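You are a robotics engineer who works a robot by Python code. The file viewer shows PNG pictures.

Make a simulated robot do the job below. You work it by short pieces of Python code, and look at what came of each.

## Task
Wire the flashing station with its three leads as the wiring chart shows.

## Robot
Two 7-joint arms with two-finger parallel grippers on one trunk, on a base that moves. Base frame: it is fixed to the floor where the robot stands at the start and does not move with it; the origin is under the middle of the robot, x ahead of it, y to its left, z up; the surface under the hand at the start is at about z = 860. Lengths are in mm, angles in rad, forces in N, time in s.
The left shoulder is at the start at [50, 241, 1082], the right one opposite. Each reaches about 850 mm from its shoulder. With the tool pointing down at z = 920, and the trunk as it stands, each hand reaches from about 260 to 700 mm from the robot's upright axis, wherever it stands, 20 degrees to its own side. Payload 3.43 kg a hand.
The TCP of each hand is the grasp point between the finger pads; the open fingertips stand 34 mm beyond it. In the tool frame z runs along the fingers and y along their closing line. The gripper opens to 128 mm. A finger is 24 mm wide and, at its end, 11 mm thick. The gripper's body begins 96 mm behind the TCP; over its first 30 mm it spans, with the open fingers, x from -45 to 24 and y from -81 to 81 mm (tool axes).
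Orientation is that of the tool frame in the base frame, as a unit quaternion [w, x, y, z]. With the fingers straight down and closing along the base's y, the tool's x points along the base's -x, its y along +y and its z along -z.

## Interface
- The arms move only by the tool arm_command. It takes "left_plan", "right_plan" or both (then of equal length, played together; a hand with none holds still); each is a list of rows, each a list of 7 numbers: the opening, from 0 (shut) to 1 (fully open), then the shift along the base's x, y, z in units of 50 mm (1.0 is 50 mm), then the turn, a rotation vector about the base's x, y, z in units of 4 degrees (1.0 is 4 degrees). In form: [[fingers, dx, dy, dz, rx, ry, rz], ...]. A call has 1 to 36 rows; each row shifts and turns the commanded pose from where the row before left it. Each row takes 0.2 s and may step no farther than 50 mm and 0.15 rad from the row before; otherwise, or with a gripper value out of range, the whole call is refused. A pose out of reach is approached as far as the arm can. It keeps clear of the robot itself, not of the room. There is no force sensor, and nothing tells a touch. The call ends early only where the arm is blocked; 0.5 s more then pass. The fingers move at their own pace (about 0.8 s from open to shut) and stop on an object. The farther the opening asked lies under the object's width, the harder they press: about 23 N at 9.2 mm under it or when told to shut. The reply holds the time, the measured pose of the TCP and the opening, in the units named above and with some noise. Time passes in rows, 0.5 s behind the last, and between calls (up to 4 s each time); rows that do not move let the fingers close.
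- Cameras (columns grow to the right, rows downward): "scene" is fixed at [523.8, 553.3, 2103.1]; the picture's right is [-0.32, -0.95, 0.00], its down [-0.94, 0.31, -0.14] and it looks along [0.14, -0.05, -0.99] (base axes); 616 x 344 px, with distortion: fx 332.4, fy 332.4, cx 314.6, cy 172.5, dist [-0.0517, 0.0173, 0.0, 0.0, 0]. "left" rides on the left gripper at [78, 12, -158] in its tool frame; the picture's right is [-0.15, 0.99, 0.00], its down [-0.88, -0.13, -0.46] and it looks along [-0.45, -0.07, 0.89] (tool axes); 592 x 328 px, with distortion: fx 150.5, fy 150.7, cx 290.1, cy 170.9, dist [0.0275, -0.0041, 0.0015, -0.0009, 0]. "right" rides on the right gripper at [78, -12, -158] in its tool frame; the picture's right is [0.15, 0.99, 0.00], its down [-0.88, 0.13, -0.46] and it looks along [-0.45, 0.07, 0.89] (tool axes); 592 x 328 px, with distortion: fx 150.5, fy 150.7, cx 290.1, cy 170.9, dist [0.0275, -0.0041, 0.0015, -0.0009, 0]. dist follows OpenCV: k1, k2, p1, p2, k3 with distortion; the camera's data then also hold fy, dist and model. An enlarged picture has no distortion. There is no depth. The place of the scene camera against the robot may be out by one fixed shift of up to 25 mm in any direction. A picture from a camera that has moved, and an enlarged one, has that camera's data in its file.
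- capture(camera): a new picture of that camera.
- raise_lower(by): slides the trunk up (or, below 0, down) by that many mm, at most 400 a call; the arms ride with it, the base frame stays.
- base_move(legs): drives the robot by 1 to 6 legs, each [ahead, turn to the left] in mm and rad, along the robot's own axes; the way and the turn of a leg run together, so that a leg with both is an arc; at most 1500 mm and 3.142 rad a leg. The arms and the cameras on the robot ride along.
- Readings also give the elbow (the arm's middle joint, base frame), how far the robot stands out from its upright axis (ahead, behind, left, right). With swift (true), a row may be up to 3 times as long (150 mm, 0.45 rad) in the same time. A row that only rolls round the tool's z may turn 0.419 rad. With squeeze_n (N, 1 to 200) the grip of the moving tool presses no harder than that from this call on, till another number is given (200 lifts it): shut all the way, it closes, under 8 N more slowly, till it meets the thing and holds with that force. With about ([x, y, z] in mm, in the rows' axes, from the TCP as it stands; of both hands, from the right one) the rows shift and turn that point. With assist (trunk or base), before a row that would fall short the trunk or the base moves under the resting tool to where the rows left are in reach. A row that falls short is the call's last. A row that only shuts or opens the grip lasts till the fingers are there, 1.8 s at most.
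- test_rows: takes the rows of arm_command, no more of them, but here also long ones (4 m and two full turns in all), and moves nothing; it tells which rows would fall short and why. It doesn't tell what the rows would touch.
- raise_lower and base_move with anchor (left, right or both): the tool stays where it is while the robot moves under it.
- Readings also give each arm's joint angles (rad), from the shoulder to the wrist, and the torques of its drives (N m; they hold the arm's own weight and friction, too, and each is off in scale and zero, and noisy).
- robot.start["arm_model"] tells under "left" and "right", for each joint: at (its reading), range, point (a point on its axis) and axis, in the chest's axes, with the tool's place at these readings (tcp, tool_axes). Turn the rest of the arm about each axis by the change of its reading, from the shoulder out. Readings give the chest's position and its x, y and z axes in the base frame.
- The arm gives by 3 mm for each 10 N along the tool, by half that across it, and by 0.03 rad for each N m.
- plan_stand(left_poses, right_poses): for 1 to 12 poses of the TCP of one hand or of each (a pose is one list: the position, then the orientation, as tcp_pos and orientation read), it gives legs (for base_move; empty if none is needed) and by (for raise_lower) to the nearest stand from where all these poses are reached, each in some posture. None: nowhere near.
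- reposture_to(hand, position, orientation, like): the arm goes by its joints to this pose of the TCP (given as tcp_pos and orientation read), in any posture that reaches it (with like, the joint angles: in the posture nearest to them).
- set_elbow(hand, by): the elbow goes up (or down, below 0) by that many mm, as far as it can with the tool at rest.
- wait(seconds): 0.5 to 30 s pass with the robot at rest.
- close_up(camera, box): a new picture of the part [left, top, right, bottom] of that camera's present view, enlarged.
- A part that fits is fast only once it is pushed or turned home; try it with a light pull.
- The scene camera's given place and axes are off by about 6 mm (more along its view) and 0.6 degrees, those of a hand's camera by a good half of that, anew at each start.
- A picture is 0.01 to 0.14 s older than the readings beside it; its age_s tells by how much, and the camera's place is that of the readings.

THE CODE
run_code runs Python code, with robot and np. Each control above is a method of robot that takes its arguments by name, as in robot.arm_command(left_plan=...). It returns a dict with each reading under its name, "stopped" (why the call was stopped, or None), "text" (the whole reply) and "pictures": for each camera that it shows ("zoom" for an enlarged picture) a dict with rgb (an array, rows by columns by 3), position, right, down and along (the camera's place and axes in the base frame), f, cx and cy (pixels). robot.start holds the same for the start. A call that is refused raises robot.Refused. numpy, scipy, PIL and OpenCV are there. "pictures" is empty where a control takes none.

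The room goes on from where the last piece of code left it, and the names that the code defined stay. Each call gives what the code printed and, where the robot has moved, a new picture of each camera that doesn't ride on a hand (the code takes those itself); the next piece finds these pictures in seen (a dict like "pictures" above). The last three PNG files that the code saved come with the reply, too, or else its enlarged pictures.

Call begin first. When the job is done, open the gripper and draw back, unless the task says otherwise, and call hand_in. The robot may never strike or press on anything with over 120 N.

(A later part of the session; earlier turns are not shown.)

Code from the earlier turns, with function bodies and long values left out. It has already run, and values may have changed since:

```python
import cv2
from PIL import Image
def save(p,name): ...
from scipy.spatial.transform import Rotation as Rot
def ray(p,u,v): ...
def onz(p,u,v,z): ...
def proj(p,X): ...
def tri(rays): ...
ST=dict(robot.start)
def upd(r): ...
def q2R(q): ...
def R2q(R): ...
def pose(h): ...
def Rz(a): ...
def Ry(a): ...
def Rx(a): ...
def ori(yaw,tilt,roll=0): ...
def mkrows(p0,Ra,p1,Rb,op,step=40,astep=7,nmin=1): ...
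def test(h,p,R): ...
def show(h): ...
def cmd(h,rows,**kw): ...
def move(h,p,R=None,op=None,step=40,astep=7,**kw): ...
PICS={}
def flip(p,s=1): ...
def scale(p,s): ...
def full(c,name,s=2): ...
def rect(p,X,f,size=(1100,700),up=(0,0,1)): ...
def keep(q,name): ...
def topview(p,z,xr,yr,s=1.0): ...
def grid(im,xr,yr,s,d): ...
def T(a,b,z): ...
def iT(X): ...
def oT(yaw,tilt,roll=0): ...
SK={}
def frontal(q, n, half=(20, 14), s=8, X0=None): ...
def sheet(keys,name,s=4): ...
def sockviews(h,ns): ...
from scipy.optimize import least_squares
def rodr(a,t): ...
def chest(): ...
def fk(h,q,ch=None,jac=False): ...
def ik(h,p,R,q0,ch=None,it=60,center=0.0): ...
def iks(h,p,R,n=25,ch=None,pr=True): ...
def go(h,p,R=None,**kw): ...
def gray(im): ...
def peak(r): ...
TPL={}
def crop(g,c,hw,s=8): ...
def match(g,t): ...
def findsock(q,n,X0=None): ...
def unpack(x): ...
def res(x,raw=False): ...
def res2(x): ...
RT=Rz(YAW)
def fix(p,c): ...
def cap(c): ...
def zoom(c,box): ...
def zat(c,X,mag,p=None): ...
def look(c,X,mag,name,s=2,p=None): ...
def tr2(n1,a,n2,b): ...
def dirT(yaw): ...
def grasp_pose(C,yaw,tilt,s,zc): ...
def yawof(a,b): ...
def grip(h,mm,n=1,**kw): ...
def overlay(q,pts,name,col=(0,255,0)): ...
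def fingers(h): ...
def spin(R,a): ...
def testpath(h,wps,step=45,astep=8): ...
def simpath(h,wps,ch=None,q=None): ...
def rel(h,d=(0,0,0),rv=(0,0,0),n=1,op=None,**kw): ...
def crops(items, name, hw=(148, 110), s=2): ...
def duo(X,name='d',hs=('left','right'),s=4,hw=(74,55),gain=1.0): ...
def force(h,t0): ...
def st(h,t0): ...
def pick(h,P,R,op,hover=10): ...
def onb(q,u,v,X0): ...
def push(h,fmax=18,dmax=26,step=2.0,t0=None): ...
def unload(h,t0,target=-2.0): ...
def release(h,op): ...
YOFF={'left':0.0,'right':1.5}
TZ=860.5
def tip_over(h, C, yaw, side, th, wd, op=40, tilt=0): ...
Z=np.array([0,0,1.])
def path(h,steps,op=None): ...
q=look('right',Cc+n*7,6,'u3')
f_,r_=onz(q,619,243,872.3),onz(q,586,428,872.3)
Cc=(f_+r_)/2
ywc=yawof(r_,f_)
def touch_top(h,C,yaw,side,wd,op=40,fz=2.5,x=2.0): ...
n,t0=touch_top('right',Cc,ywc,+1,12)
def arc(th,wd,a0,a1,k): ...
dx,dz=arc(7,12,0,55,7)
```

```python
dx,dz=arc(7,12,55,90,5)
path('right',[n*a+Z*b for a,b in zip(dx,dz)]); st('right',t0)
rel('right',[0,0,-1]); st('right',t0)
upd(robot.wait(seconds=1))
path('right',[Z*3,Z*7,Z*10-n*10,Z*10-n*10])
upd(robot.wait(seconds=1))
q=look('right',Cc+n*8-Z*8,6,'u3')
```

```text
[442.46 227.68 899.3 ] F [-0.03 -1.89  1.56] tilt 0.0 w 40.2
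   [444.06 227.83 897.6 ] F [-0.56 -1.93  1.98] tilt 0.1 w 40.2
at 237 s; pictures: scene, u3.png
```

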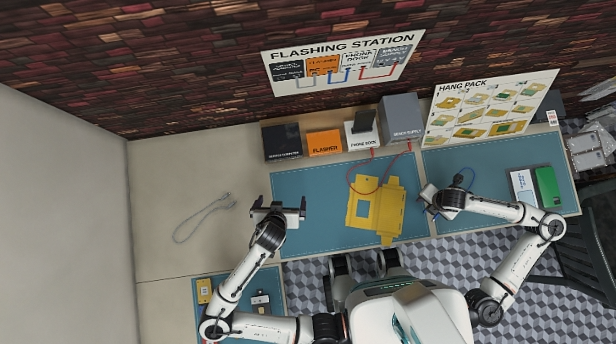

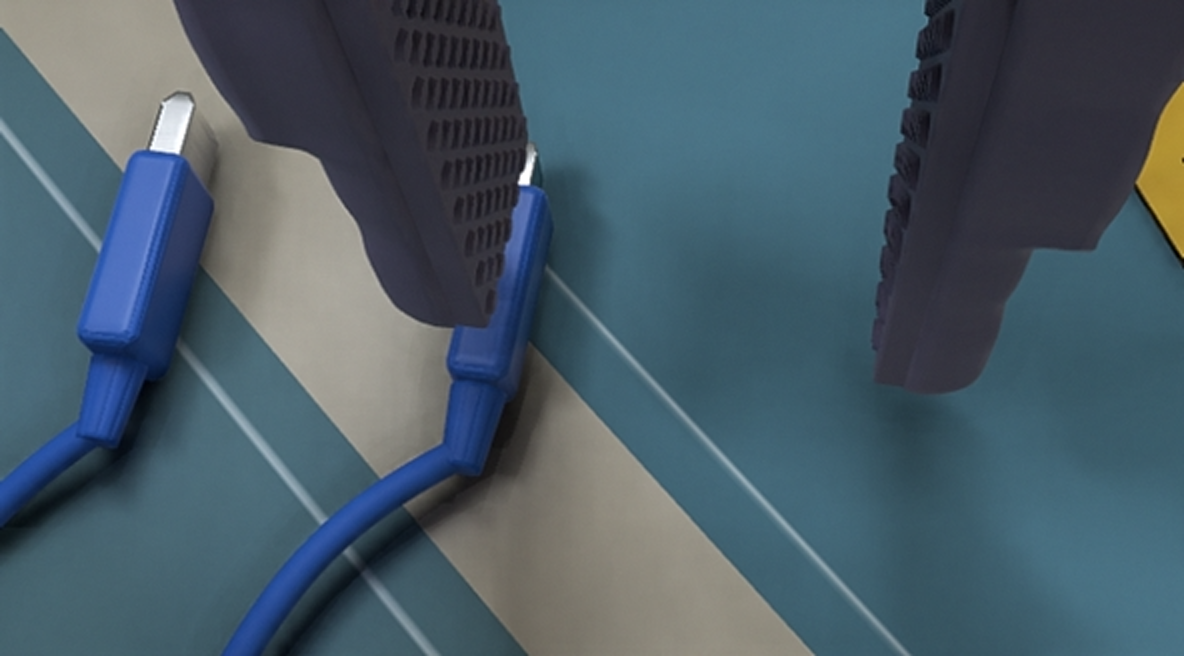

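```python
f_,r_=onz(q,517,187,872.3),onz(q,474,368,872.3); print(iT(f_),iT(r_))
H=T(480,420,1000)
def giver_pose(C,yaw,roll,s0=5.0,depth=4.5):
    # tool holding the plug (middle C, on edge when roll=0) by its front; fingertips 'depth' past its axis
    R=oT(yaw,0,roll)
    return np.array(C)+(s0+12)*dirT(yaw)+R[:,2]*(depth-34),R
def taker_pose(C,yaw,tilt=25,s0=-19.7,below=10):
    return grasp_pose(C,yaw,tilt,s0,C[2]-below)
Pg,Rg=giver_pose(Cc-Z*6,129,0)
qq=simpath('right',[(Pg,Rg),(Pg+Z*100,Rg),giver_pose(T(440,260,990),60,30),giver_pose(H,0,90)])
Pk,Rk=taker_pose(H,0)
qq=simpath('left',[(Pk+Z*60,Rk),(Pk,Rk),taker_pose(SK['DD']-12*dirT(0),0)])
```

```text
[398.08 210.75 872.3 ] [412.78 191.86 872.3 ]
[398.94 215.13 895.8 ] [ 1.85  0.9  -1.76  2.21  1.73 -1.5  -0.97] minmargin 0.30 err 0.0 elbow [ 295.42  -66.54 1150.86]
[398.94 215.13 995.8 ] [ 2.13  0.87 -1.73  2.11  2.01 -1.62 -1.03] minmargin 0.31 err 0.0 elbow [ 279.    -59.6  1208.23]
[ 461.27  267.35 1015.55] [ 1.98  0.6  -1.81  1.44  2.42 -1.73 -0.19] minmargin 0.27 err 0.0 elbow [ 342.16    5.84 1199.13]
[ 497.   390.5 1000. ] [ 0.82  0.77 -0.87  1.79  2.45 -0.82  0.29] minmargin 0.33 err 0.0 elbow [273.91 -39.95 946.79]
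[ 456.81  420.   1085.89] [ 2.3   0.3  -1.64  1.85  1.85 -1.51  1.53] minmargin 0.43 err 0.0 elbow [ 324.58  718.91 1297.89]
[ 456.81  420.   1025.89] [ 2.22  0.3  -1.71  1.96  1.73 -1.43  1.64] minmargin 0.51 err 0.0 elbow [ 342.04  718.03 1276.64]
[629.66 433.59 932.64] [ 1.85  0.24 -1.8   1.44  1.44 -1.29  1.25] minmargin 0.59 err 0.0 elbow [ 394.18  700.22 1176.31]
at 237 s; pictures: none, as the robot has not moved
```

```python
Cc=(f_+r_)/2; Cc[2]=TZ+6; ywc=yawof(r_,f_)
Pg,Rg=giver_pose(Cc,ywc,0)
go('right',Pg+Z*22-Rg[:,1]*YOFF['right'],Rg,op=22/128,step=10)
q=look('right',Cc,6,'u3')
```

```text
right at [426.  149.  919.9] err [0.2 0.1 1.9] rot err deg [ 0.1 -0.2  0.2]
at 238 s; pictures: scene, u3.png
```

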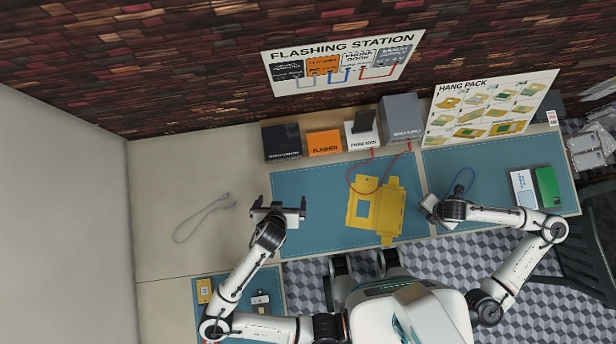

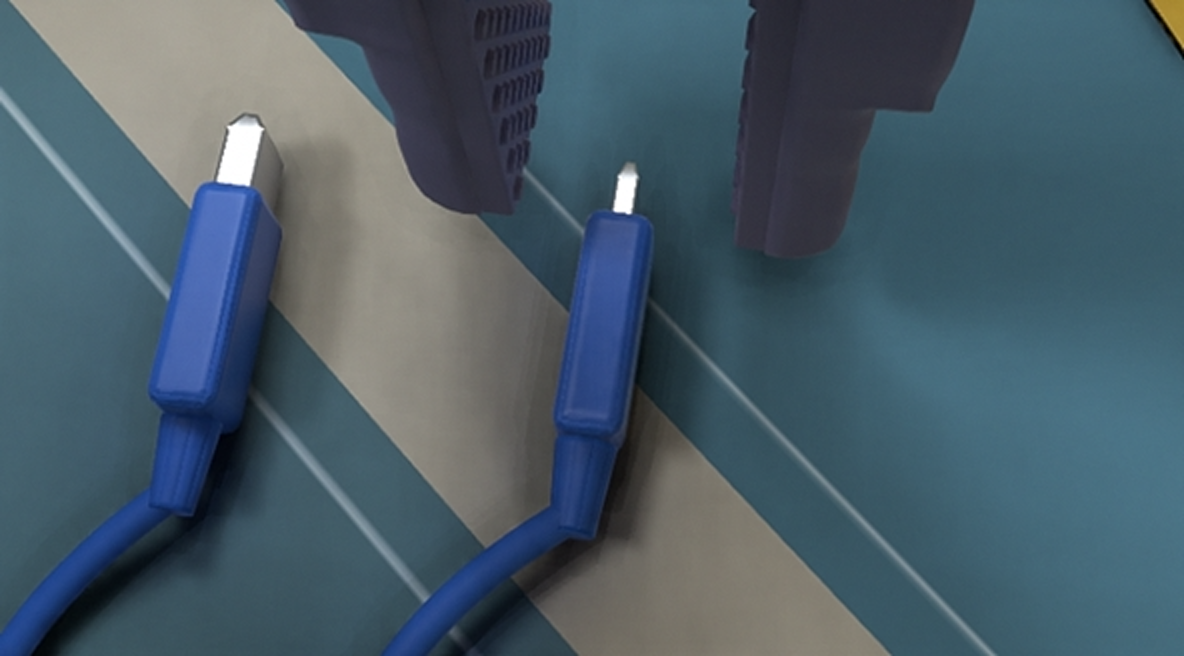

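```python
f_,r_=onz(q,620,213,872.0),onz(q,586,424,872.0); print(iT(f_),iT(r_),np.linalg.norm(f_-r_))
Cc=(f_+r_)/2; Cc[2]=TZ+6; ywc=yawof(r_,f_); print(ywc)
Pg,Rg=giver_pose(Cc,ywc,0,s0=4.5,depth=4.5)
pick('right',Pg-Rg[:,1]*YOFF['right'],Rg,20,hover=12)
rel('right',[0,0,25],n=4)
tp,tR=pose('right'); q=look('right',tp+tR@[12,0,30],6,'u3')
```

```text
[399.14 211.96 872.  ] [414.3  192.81 872.  ] 24.423531753466257
128.36311243671116
err [ 0.16 -0.86 -2.3 ]
   [397.95 215.43 893.7 ] F [-1.67 -0.54 -0.01] tilt 0.0 w 20.7
   [398.05 215.45 893.9 ] F [-1.3   0.55 -0.64] tilt 0.0 w 6.9
at 241 s; pictures: scene, u3.png
```

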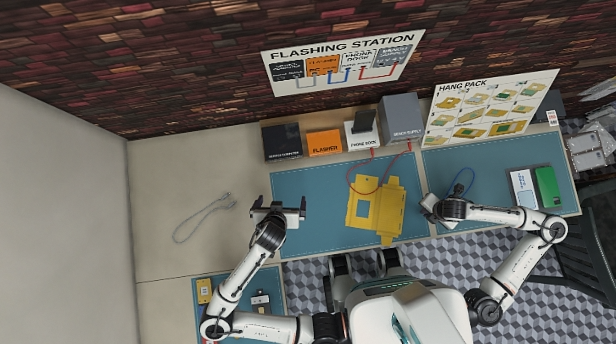

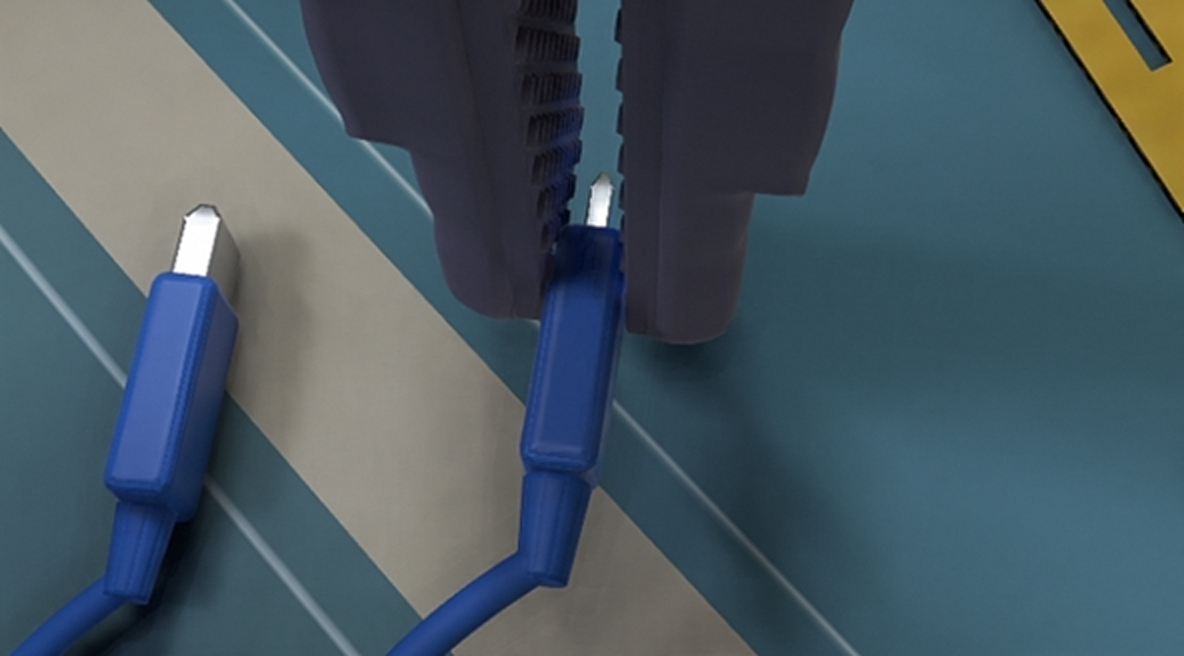

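```python
H=T(480,400,1010)
go('right',pose('right')[0]+Z*70,step=15)
go('right',*giver_pose(T(440,260,990),60,30,4.5,5),step=15,astep=5)
go('right',*giver_pose(H,0,90,4.5,5),step=15,astep=5); show('right')
Pk,Rk=taker_pose(H,0)
go('left',Pk+Z*55,Rk,op=34/128); show('left')
duo(H,gain=1.2,s=2,hw=(148,130))
```

```text
right at [426.6 149.  990.1] err [-1.2 -0.5  0.9] rot err deg [-0.2  0.1  0.2]
   right at [ 497.9  190.6 1015.7] err [0.  1.4 0.6] rot err deg [-0.3  0.1 -0.2]
   right at [ 552.5  285.3 1009.3] err [ 2.6 -0.7 -0.7] rot err deg [ 0.1  0.1 -0.2]
right tcp [ 552.5  285.3 1009.3] z [0.165, 0.986, 0.001] y [0.001, -0.002, 1.0] w 6.9 q [0.82, 0.82, -0.84, 1.8, 2.49, -0.84, 0.3] elb [257.1, -93.6, 954.9]
   left at [ 511.9  319.7 1091.1] err [-3.5 -1.4  0.2] rot err deg [-0.  -0.  -0.1]
left tcp [ 511.9  319.7 1091.1] z [0.417, -0.07, -0.906] y [0.163, 0.987, -0.0] w 34.1 q [2.33, 0.23, -1.65, 1.79, 1.88, -1.5, 1.54] elb [429.6, 636.6, 1306.3]
at 252 s; pictures: scene, d.png
```

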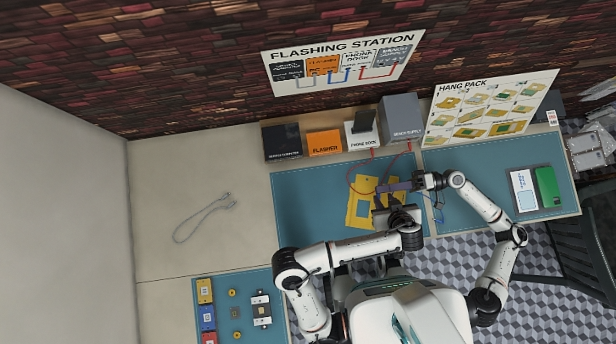

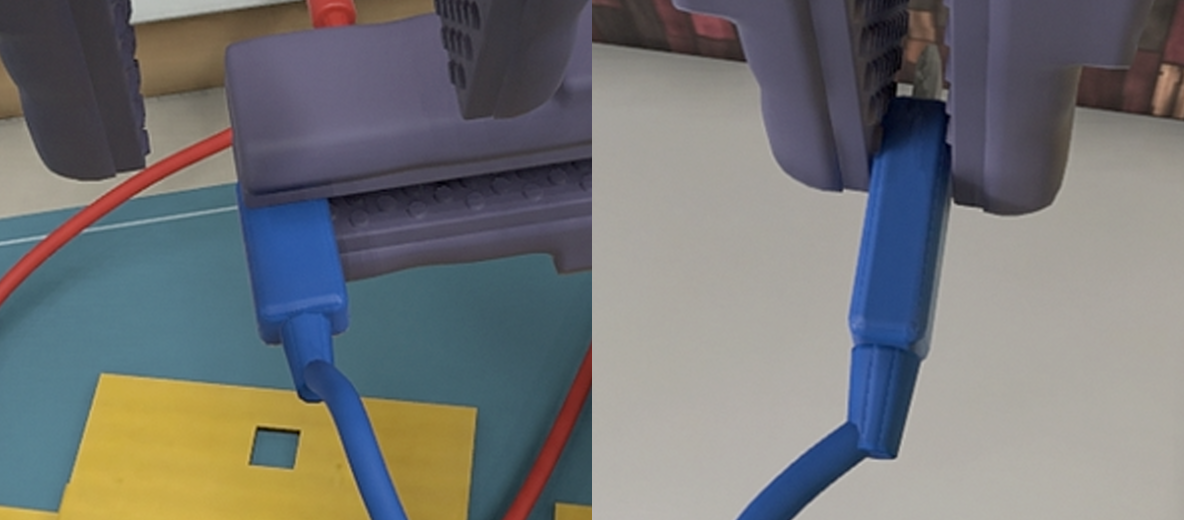

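```python
X1=tr2('d0',(314,394),'d1',(878,452)); X2=tr2('d0',(344,298),'d1',(851,331))
tp,tR=pose('right'); print('expected middle',iT(tp+tR@[16.5,YOFF['right'],29]))
Hm=(X1+22*dirT(0)+X2+T(11.5,5.5,-3))/2; print(iT(Hm))
Pk,Rk=taker_pose(Hm-2*dirT(0),0)
move('left',Pk,Rk,op=26/128,step=8)
duo(H,gain=1.2,s=2,hw=(148,130))
```

```text
[ 460.34  400.56 1007.66] [0.56, 0.56]
[ 470.82  394.64 1012.02] [0.09, 0.09]
expected middle [ 482.64  400.02 1010.64]
[ 482.33  400.35 1008.34]
   left at [ 517.4  322.  1035.3] err [1.7 0.7 1.1] rot err deg [-0.  -0.1  0.4]
at 254 s; pictures: scene, d.png
```

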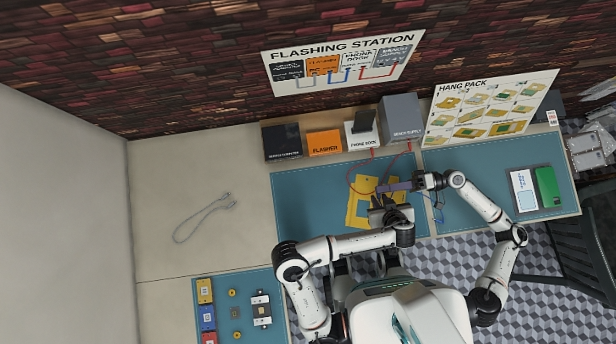

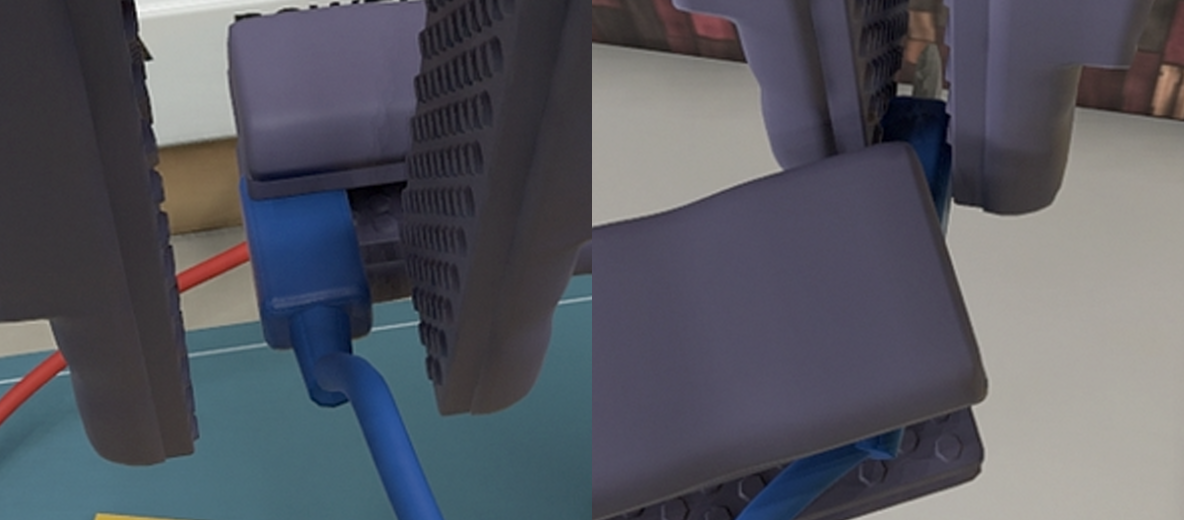

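```python
tp,tR=pose('left')
print('K front corner',iT(onb(PICS['d1'],912,143,tp-tR[:,1]*23)),'K rear corner',iT(onb(PICS['d1'],986,398,tp-tR[:,1]*23)))
tg,gR=pose('right'); print('G rear edge',iT(tg+gR@[12,0,34]))
tl0=np.array(ST['left_joint torques']); tr0=np.array(ST['right_joint torques'])
rel('left',RT@np.array([0,-1.0,0]))
grip('left',0); st('left',tl0); st('right',tr0)
duo(H,gain=1.2,s=2,hw=(148,130))
```

```text
K front corner [ 485.29  378.26 1007.81] K rear corner [462.67 378.26 997.74]
G rear edge [ 487.2   404.72 1009.15]
   [ 458.59  398.62 1034.6 ] F [-1.52  3.29  1.88] tilt 25.2 w 11.7
   [ 499.06  371.09 1009.1 ] F [ 0.05 -0.36 -0.01] tilt 122.4 w 6.9
at 256 s; pictures: scene, d.png
```

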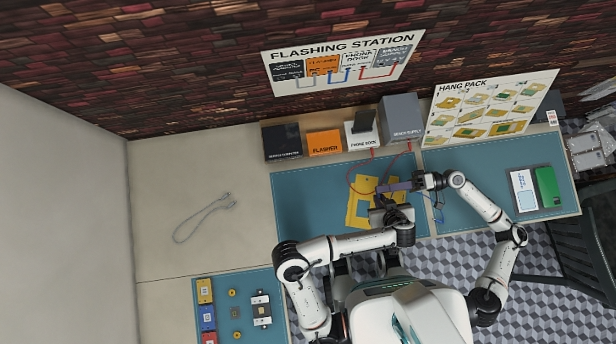

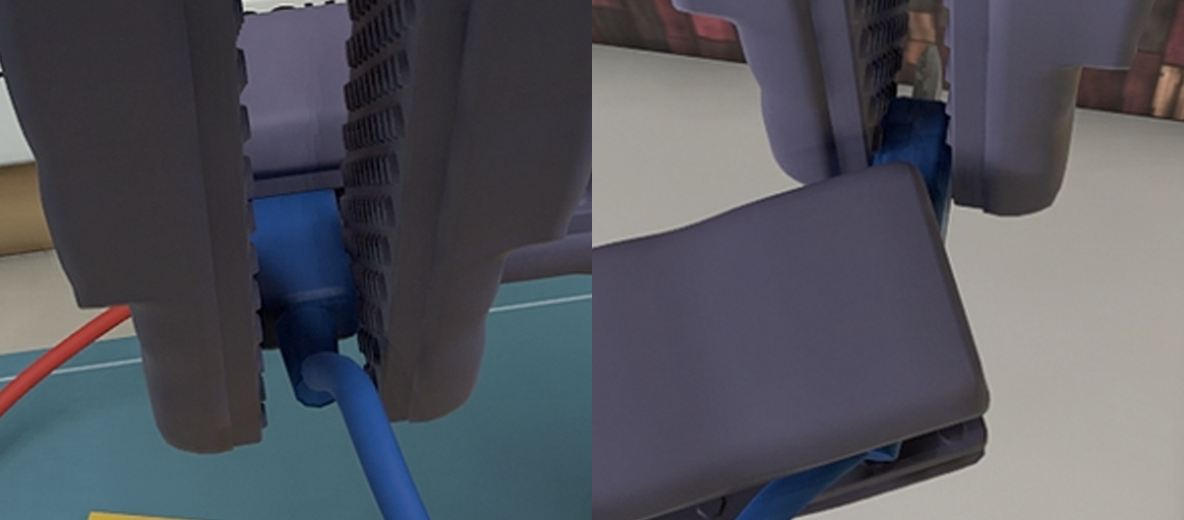

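```python
grip('right',26)
rel('right',RT@np.array([6,-6,0]),n=2); rel('right',RT@np.array([20,-70,10]),n=4)
print(ST['left_gripper_width'])
OB=(T(565,215,1020),oT(76,60))
go('right',T(530,240,1030),oT(76,60),step=25); go('right',*OB,op=1.0); show('right')
Pk,Rk=taker_pose(SK['DD']-(19+18)*dirT(0)+Z*0.5,0)
go('left',T(570,434,975),Rk,step=15); go('left',Pk,Rk,step=10)
duo(SK['DD']-26*dirT(0),gain=1.3,s=2,hw=(148,130))
```

```text
11.7
   right at [ 562.2  151.6 1030.3] err [0.4 0.3 0.3] rot err deg [-0.1 -0.1  0. ]
   right at [ 592.1  121.2 1020.9] err [-0.2  0.2  0.9] rot err deg [0.3 0.1 0.2]
right tcp [ 592.1  121.2 1020.9] z [0.339, 0.799, -0.496] y [-0.92, 0.392, 0.003] w 127.9 q [0.99, 0.93, -0.58, 1.63, 2.0, -1.33, -0.78] elb [247.8, -122.7, 998.7]
   left at [632.6 337.6 976.2] err [0.  1.3 1.2] rot err deg [-0.1 -0.  -0. ]
   left at [667.9 329.4 933.8] err [ 1.2 -0.9  0.7] rot err deg [-0.1 -0.  -0. ]
at 268 s; pictures: scene, d.png
```

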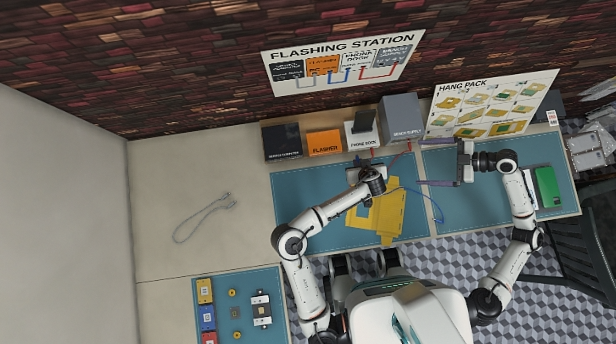

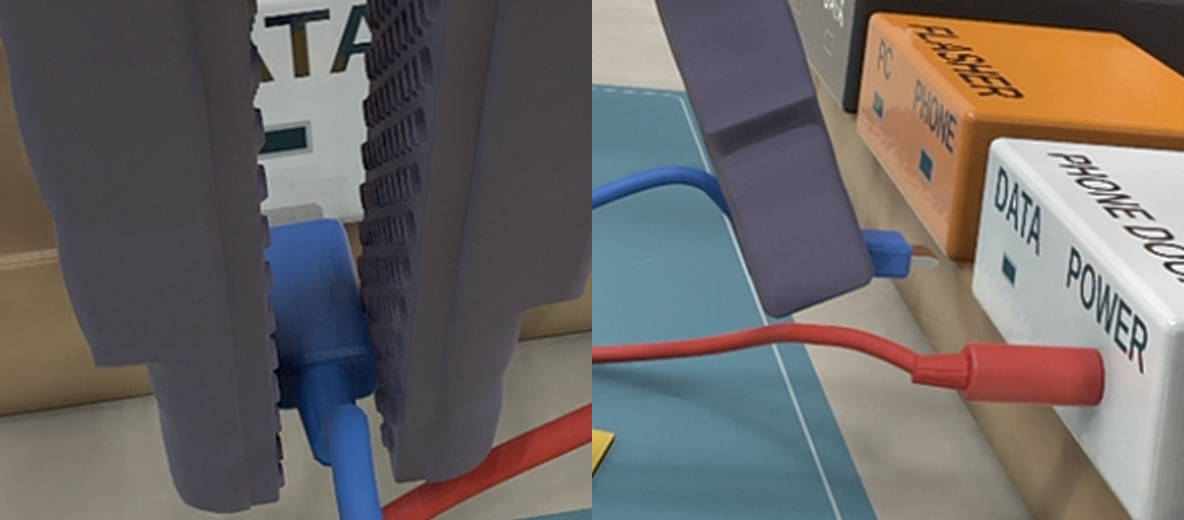

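```python
DIM={'C':dict(L=24,W=12,H=7,tl=7,tw=8.3,th=2.5),'A':dict(L=24,W=16,H=8,tl=9,tw=12,th=4.5)}
def boxlines(x0,x1,w,hh):
    c=[np.array([x,y,z]) for x in(x0,x1) for y in(-w/2,w/2) for z in(-hh/2,hh/2)]
    return [(c[i],c[j]) for i in range(8) for j in range(i+1,8) if bin(i^j).count('1')==1]
def pluglines(k):
    d=DIM[k]; return boxlines(-d['L'],0,d['W'],d['H'])+boxlines(0,d['tl'],d['tw'],d['th'])
def wire(name,k,O,Rp,out,extra=[]):
    # O: middle of the body's front face, Rp: plug axes in base frame
    im=PICS[name+'0']['rgb'].copy(); Wd=im.shape[1]//2
    for i in (0,1):
        q=PICS[name+str(i)]; lay=im.copy()
        for a,b in pluglines(k):
            pa,pb=proj(q,O+Rp@a),proj(q,O+Rp@b)
            cv2.line(lay,tuple(np.round(pa*16).astype(int).tolist()),tuple(np.round(pb*16).astype(int).tolist()),(255,255,0),1,cv2.LINE_AA,4)
        for X in extra:
            u,v=proj(q,X); cv2.drawMarker(lay,(int(round(u)),int(round(v))),(0,255,0),cv2.MARKER_CROSS,12,1)
        im[:,i*Wd:(i+1)*Wd]=lay[:,i*Wd:(i+1)*Wd]
    Image.fromarray(im).save(out+'.png')
duo(SK['DD']-21*dirT(0),gain=1.3,s=3,hw=(99,100))
```

```text
at 268 s; pictures: d.png
```

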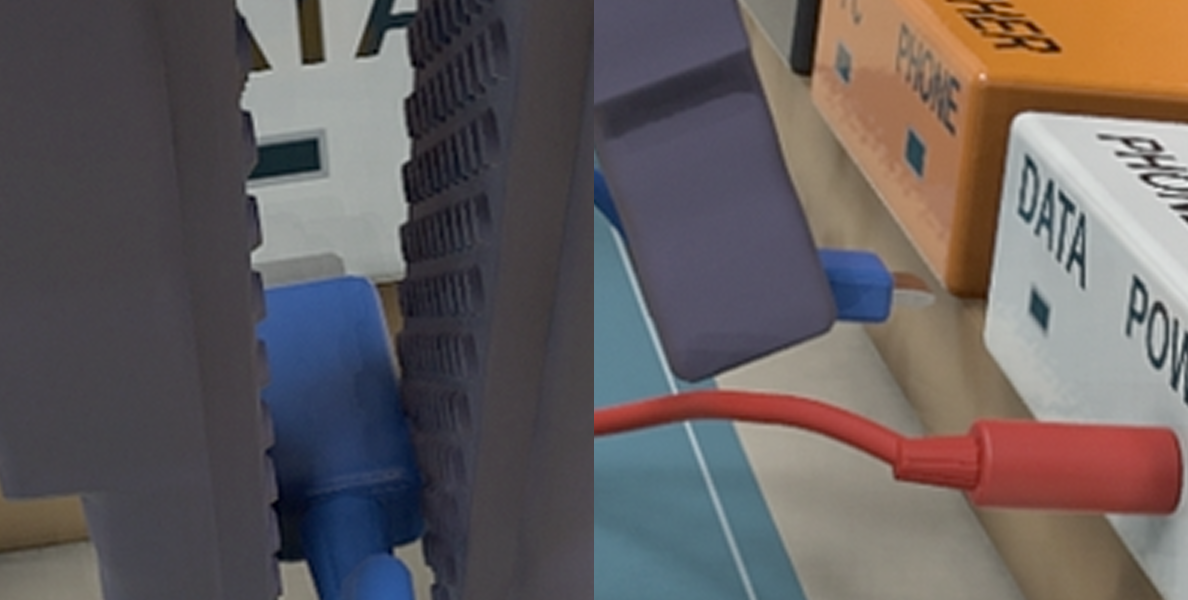

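```python
def fitplug(name,picks,O0,prior=3.0):
    def rs(x):
        O=O0+RT@x[:3]; Rp=RT@Rot.from_rotvec(np.radians(x[3:])).as_matrix(); out=[]
        for i,uv,loc in picks:
            q=PICS[name+str(i)]; X=O+Rp@np.array(loc,float)
            out+=list((proj(q,X)-uv)/q['f']*np.linalg.norm(X-q['position'])/0.25)
        return np.r_[out,x[3:]/prior]
    s=least_squares(rs,np.zeros(6)); x=s.x
    O=O0+RT@x[:3]; Rp=RT@Rot.from_rotvec(np.radians(x[3:])).as_matrix()
    print('O',iT(O),'roll,pitch,yaw',x[3:],'res mm',np.round(s.fun[:-3]*.25,2))
    return O,Rp
def fitsock(name,picks,X0):
    def rs(x):
        out=[]
        for i,uv,loc in picks:
            q=PICS[name+str(i)]; X=X0+RT@(x+np.array(loc,float))
            out+=list((proj(q,X)-uv)/q['f']*np.linalg.norm(X-q['position']))
        return np.array(out)
    s=least_squares(rs,np.zeros(3)); print('sock',iT(X0)+s.x,'res',np.round(s.fun,2)); return X0+RT@s.x
# size of the painted mouths, from the frontal templates
for n_ in ('DD','FPH'):
    t=TPL[n_]; print(n_,np.round(t[t.shape[0]//2,t.shape[1]//2:][24:66:2]).astype(int),np.round(t[t.shape[0]//2:,t.shape[1]//2][6:34:2]).astype(int))
O,Rp=fitplug('d',[(0,(375,277),(0,-5.8,3.3)),(1,(893,283),(0,-5.8,3.3)),(1,(891,322),(0,-5.8,-3.3)),(1,(880,251),(0,5.8,3.3)),(0,(417,474),(-24,-5.8,3.3)),(0,(426,541),(-24,-5.8,-3.3)),(0,(279,564),(-24,5.8,-3.3))],SK['DD']-25*dirT(0))
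Sx=fitsock('d',[(0,(319,154),(0,-4.5,0)),(1,(1039,309),(0,0,0))],SK['DD'])
wire('d','C',O,Rp,'w',[Sx])
```

```text
DD [ 27  27  27  27  26  19  29  81 129 142 164 179 179 178 177 177 176] [ 28  23  14  35  78 117 135 152 169 182 184 180 178 178]
FPH [ 27  27  26  26  25  26  26  26  26  26  26  27  25  19  35  89 117 101  70  58  54] [ 26  26  26  26  26  27  23  15  47 104 110  81  60  55]
O [642.35 433.18 908.13] roll,pitch,yaw [ 1.55 -6.85  0.1 ] res mm [-0.13 -1.31 -0.28 -0.04 -0.07  0.62 -0.89  0.65  0.44  0.45 -0.24 -0.31 -0.46 -0.6 ]
sock [666.54 433.49 906.17] res [-0.17 -0.81 -0.52  0.59]
at 268 s; pictures: w.png
```

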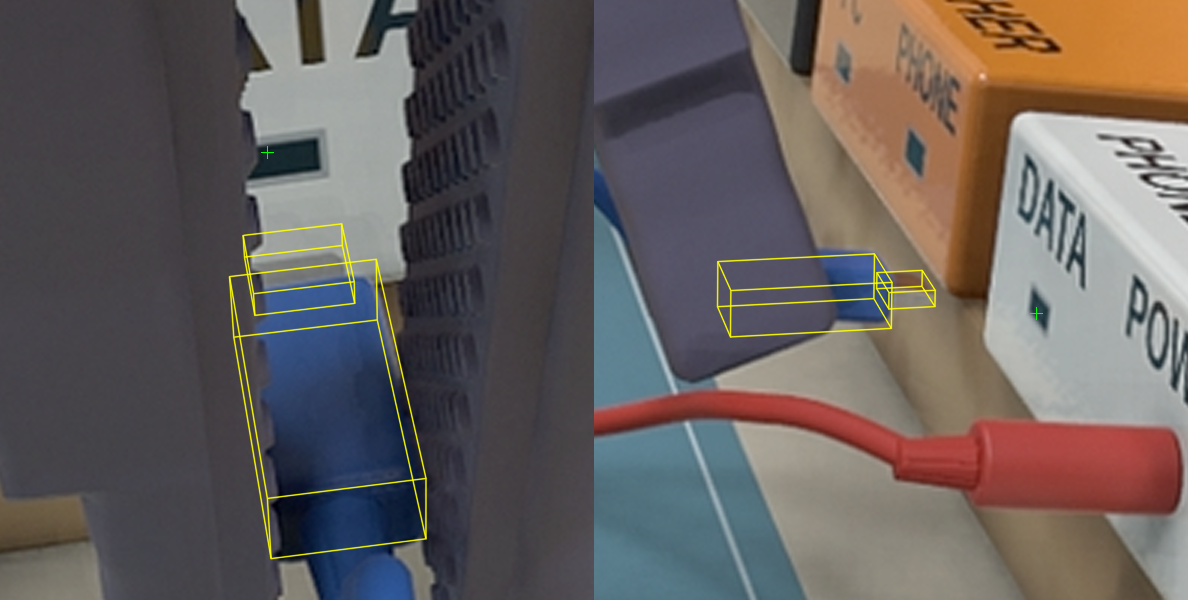

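```python
def register(name,picks,X0):
    for i,uv,loc in picks:
        q=PICS[name+str(i)]; X=X0+RT@np.array(loc,float); o,d=ray(q,*uv)
        e=(X-o)-d*((X-o)@d); q['position']=q['position']+e; print('cam',i,'shift',iT(e))
register('d',[(0,(319,154),(0,-4.65,0)),(1,(1039,309),(0,0,0))],SK['DD'])
O,Rp=fitplug('d',[(0,(374,277),(-.3,-5.7,3.2)),(1,(892,283),(-.3,-5.7,3.2)),(1,(890,322),(-.3,-5.7,-3.2)),(1,(879,251),(-.3,5.7,3.2)),(0,(417,474),(-23.7,-5.7,3.2)),(0,(426,541),(-23.7,-5.7,-3.2)),(0,(279,564),(-23.7,5.7,-3.2)),(0,(342,256),(5.8,-4.15,1.25)),(1,(926,291),(5.8,-4.15,1.25))],SK['DD']-25*dirT(0))
wire('d','C',O,Rp,'w',[SK['DD'],SK['FPH'],SK['FPC']])
```

```text
cam 0 shift [ 0.18 -0.11  0.27]
cam 1 shift [-2.    0.59 -0.22]
O [640.41 433.36 908.34] roll,pitch,yaw [ 1.23 -2.39  0.45] res mm [-0.13  0.12  0.04 -0.32 -0.25  0.17 -0.59  0.5   0.4   0.28 -0.16 -0.2  -0.32 -0.4   0.08 -0.31  0.43 -0.  ]
at 268 s; pictures: w.png
```

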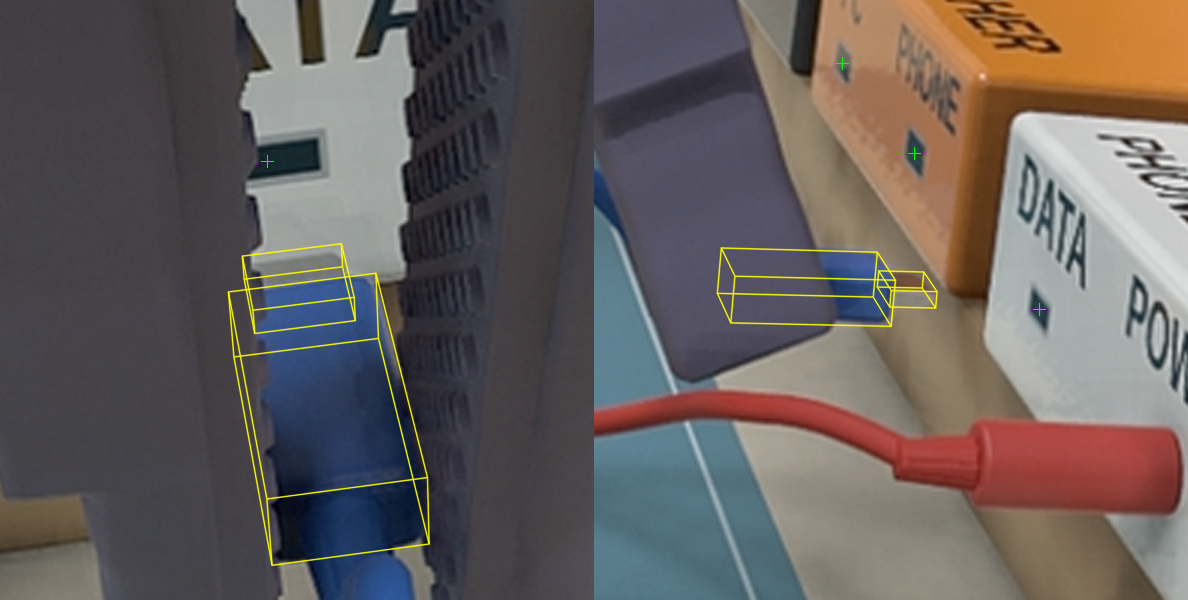

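```python
rel('left',RT@np.array([14.5,0.2,-1.8]),n=5)
duo(SK['DD']-6*dirT(0),gain=1.3,s=5,hw=(59,50))
```

```text
at 269 s; pictures: scene, d.png
```

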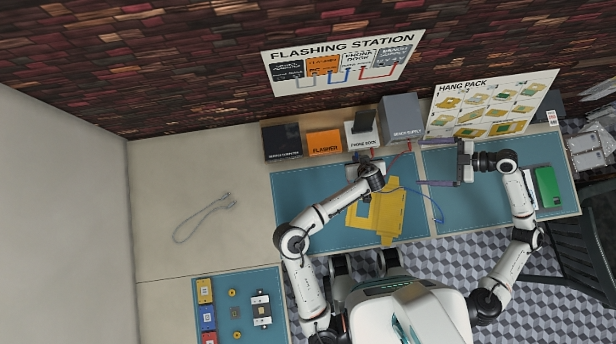

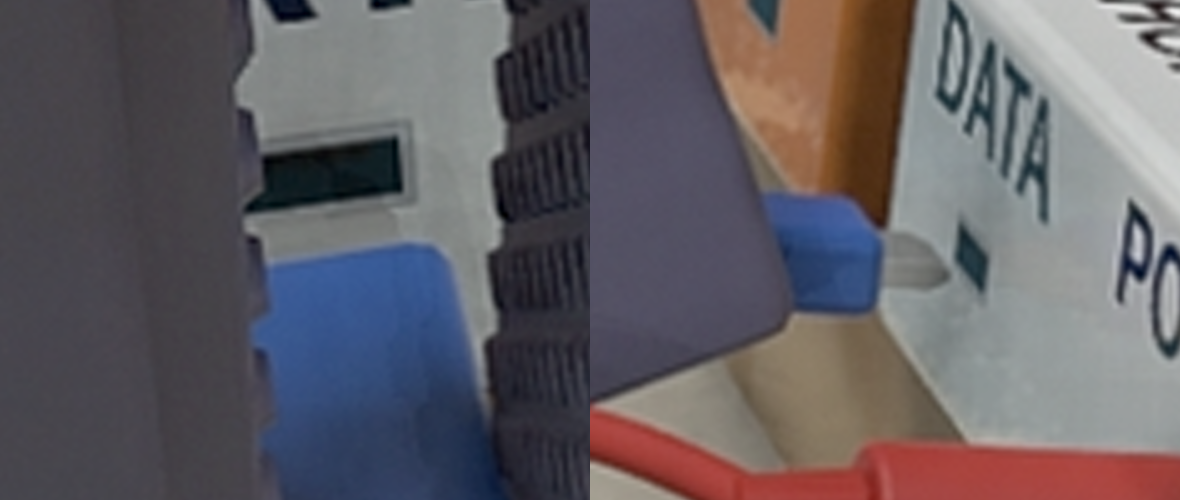

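```python
register('d',[(0,(401,164),(0,-4.65,0)),(1,(972,258),(0,0,0))],SK['DD'])
O,Rp=fitplug('d',[(0,(441,243),(-.3,-5.7,3.2)),(1,(881,249),(-.3,-5.7,3.2)),(1,(877,313),(-.3,-5.7,-3.2)),(1,(858,197),(-.3,5.7,3.2)),(0,(397,210),(5.8,-4.15,1.25)),(1,(949,273),(7,-3.3,0))],SK['DD']-10*dirT(0),prior=0.7)
print(iT(SK['DD']-(O+Rp@[7,0,0])))
wire('d','C',O,Rp,'w',[SK['DD']])
```

```text
cam 0 shift [0.19 1.4  0.08]
cam 1 shift [-2.02  0.59 -0.22]
O [655.17 433.96 906.07] roll,pitch,yaw [ 0.64 -0.02 -0.46] res mm [ 0.02  0.02  0.28 -0.45 -0.22  0.1  -0.45  0.32 -0.08 -0.26  0.23  0.19]
[ 2.69 -0.32  0.69]
at 269 s; pictures: w.png
```

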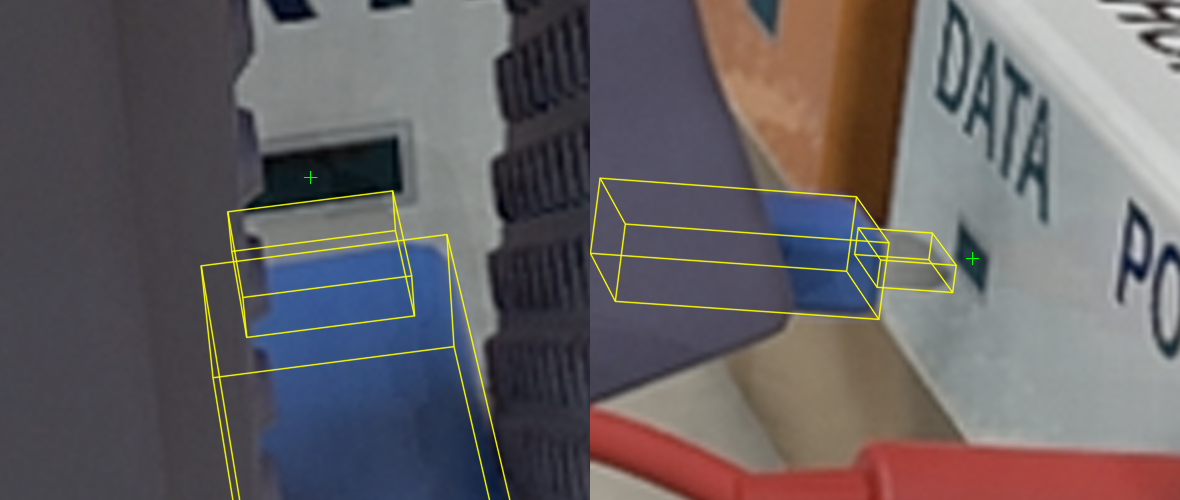

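```python
rel('left',RT@np.array([1.0,-0.3,0.65]),n=2)
t0=np.array(ST['left_joint torques'])
push('left',fmax=5,dmax=6,step=1.5,t0=t0)
duo(SK['DD']-6*dirT(0),gain=1.3,s=5,hw=(59,50))
```

```text
1.5   [622.08 432.44 931.6 ] F [ 0.27 -0.2  -0.7 ] tilt 25.0 w 11.7
3.0   [622.6  432.93 931.7 ] F [ 3.01 -0.96 -1.7 ] tilt 25.0 w 11.7
4.5   [624.22 433.6  932.1 ] F [ 4.06 -1.47 -1.55] tilt 24.9 w 11.7
6.0   [624.41 433.63 932.1 ] F [ 4.84  0.3  -0.82] tilt 24.8 w 11.7
at 272 s; pictures: scene, d.png
```

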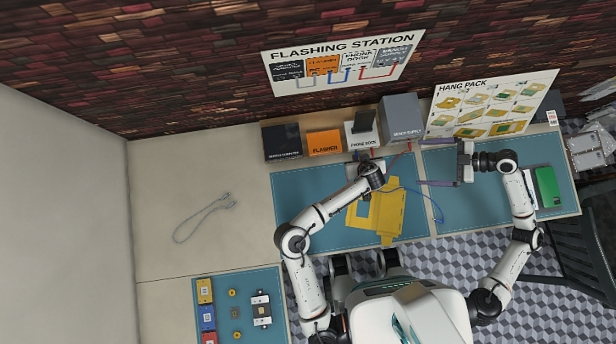

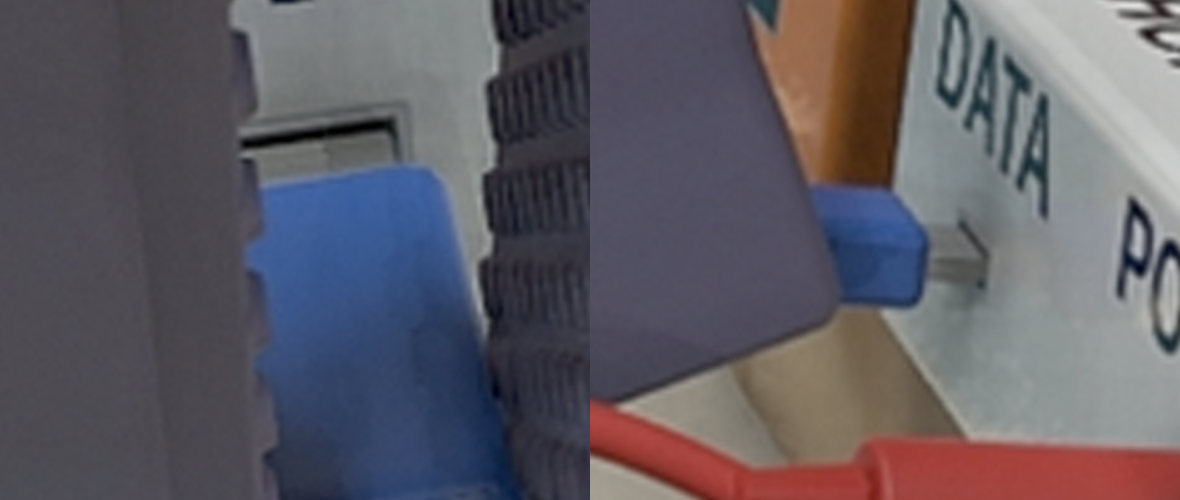

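```python
push('left',fmax=18,dmax=16,step=2,t0=t0)
duo(SK['DD']-8*dirT(0),gain=1.3,s=4,hw=(74,60))
```

```text
2   [624.69 432.56 930.5 ] F [ 7.8  -0.77 -1.16] tilt 24.7 w 11.7
4   [626.91 432.62 932.1 ] F [10.66 -1.56 -1.55] tilt 24.4 w 11.7
6   [627.11 432.65 932.9 ] F [12.97 -2.41 -1.88] tilt 24.3 w 11.7
8   [630.1  433.55 932.7 ] F [11.98 -1.78 -1.95] tilt 24.3 w 11.7
10   [630.2  433.57 932.8 ] F [15.52 -2.86 -2.3 ] tilt 24.2 w 11.7
12   [630.32 433.48 932.9 ] F [19.49 -2.34 -4.26] tilt 24.1 w 11.7
at 275 s; pictures: scene, d.png
```

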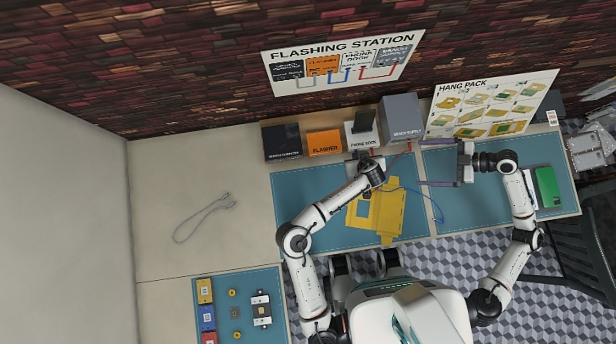

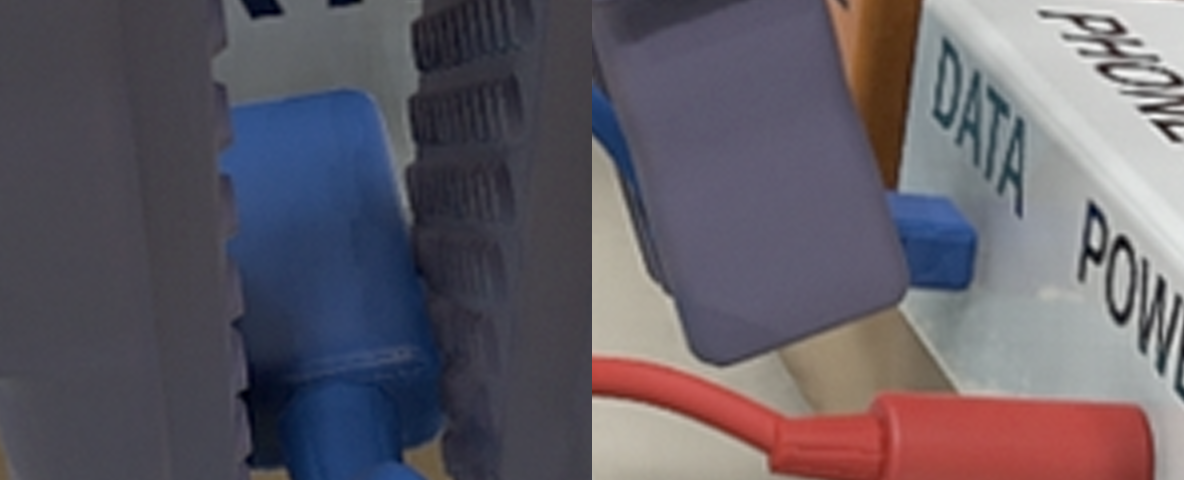

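```python
def release(h,op):
    grip(h,op)
    rel(h,RT@np.array([-2.,0,25]),n=4)
    rel(h,RT@np.array([-10.,0,45]),n=3)
unload('left',t0); release('left',30)
duo(SK['DD']-20*dirT(0),gain=1.2,s=2,hw=(148,110))
go('left',T(520,600,1060),oT(-30,30),op=1.0)
go('right',T(470,150,1040),oT(90,30),op=1.0)
look('left',T(480,300,880),2,'l1')
look('right',T(390,170,865),3,'r1')
```

```text
[629.99 433.63 932.5 ] F [ 4.42 -0.67 -0.16] tilt 24.8 w 11.7
   [629.89 433.62 932.4 ] F [1.86 0.22 0.25] tilt 24.9 w 11.7
   [629.89 433.62 932.3 ] F [0.23 0.74 0.95] tilt 25.0 w 11.7
   [629.77 433.7  932.2 ] F [-1.66  1.31  0.79] tilt 25.1 w 11.7
   [630.3  432.97 931.1 ] F [-3.76  2.27  0.91] tilt 25.3 w 11.7
   left at [ 610.4  507.6 1059.9] err [ 0.4 -0.6 -0.1] rot err deg [ 0.1 -0.2 -0. ]
   right at [ 488.4   70.9 1041.3] err [ 0.4 -1.3  1.3] rot err deg [-0.1 -0.1 -0.2]
at 285 s; pictures: scene, d.png, l1.png, r1.png
```

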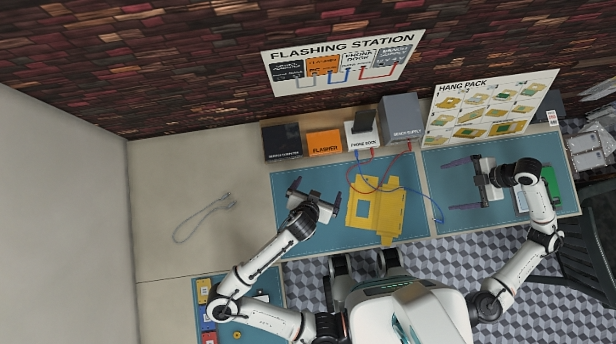

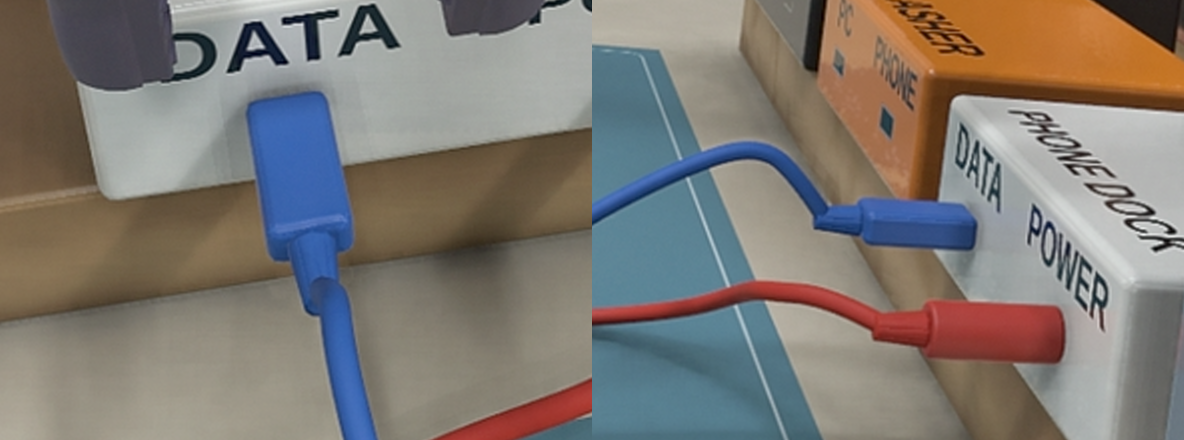

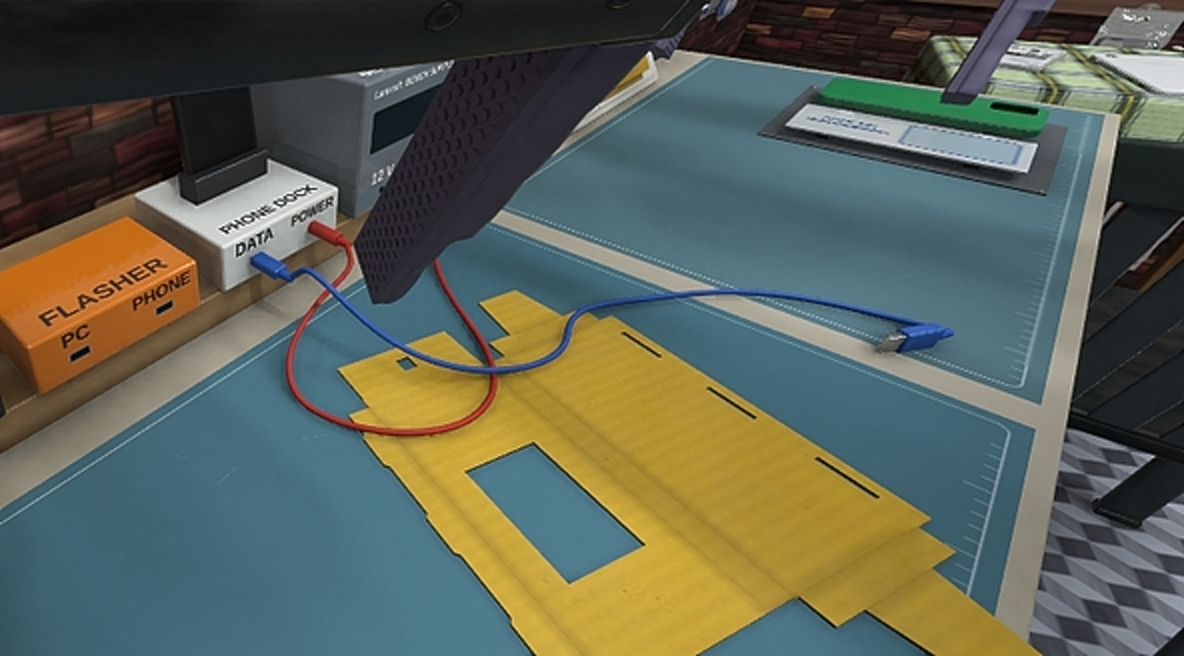

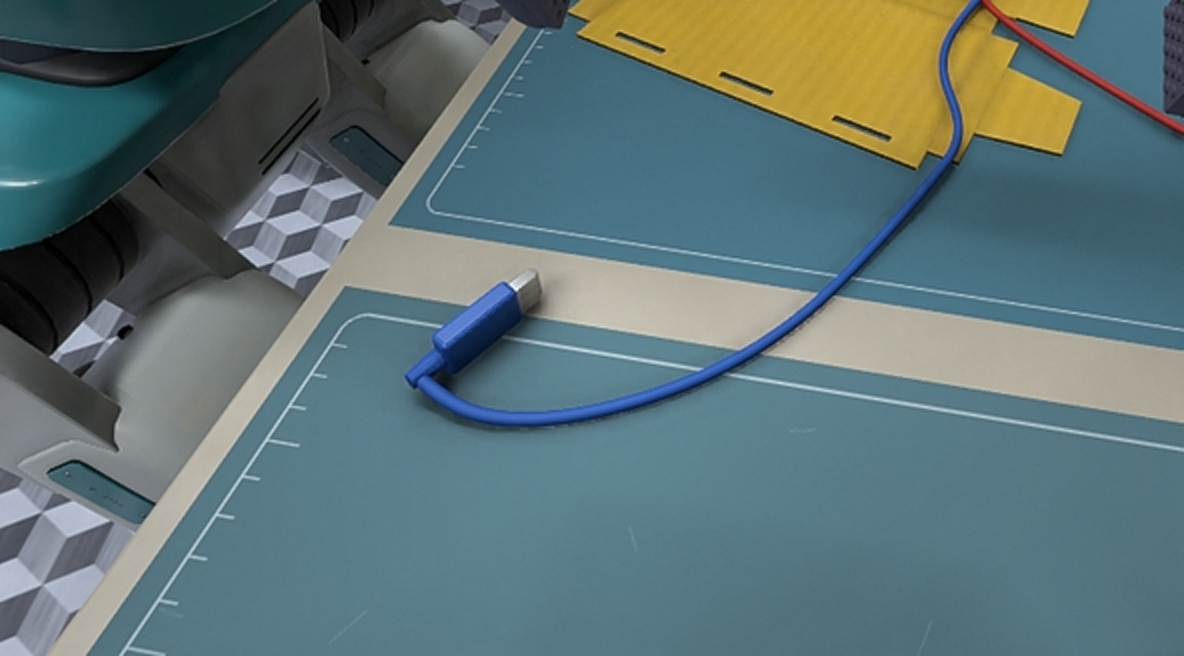

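```python
q=PICS['r1']
f_,r_=onz(q,507,284,876),onz(q,440,341,876); print(iT(f_),iT(r_),np.linalg.norm(f_-r_))
Cc=(f_+r_)/2; Cc[2]=TZ+8; ywc=yawof(r_,f_); print(ywc)
Pg,Rg=giver_pose(Cc,ywc,0,4.5,5)
simpath('right',[(Pg+Z*25,Rg),(Pg,Rg)])
go('right',Pg+Z*28-Rg[:,1]*YOFF['right'],Rg,op=24/128,step=20); show('right')
q=look('right',Cc,6,'u3')
```

```text
[363.82 174.29 876.  ] [353.28 152.56 876.  ] 24.147224902235063
64.13871546943805
[365.75 178.28 922.5 ] [ 1.74  1.08 -1.51  2.33  1.78 -1.67  0.14] minmargin 0.18 err 0.0 elbow [ 256.89  -99.94 1124.5 ]
[365.75 178.28 897.5 ] [ 1.86  1.08 -1.73  2.35  1.73 -1.54  0.13] minmargin 0.16 err 0.0 elbow [ 252.87 -100.38 1138.67]
   right at [390.3 115.3 926.2] err [-0.6 -0.8  0.7] rot err deg [ 0.4 -0.2 -0.2]
right tcp [390.3 115.3 926.2] z [0.003, 0.006, -1.0] y [-0.816, 0.578, 0.001] w 24.0 q [1.43, 1.04, -1.13, 2.32, 1.74, -1.85, 0.16] elb [249.6, -133.5, 1072.6]
at 287 s; pictures: scene, u3.png
```

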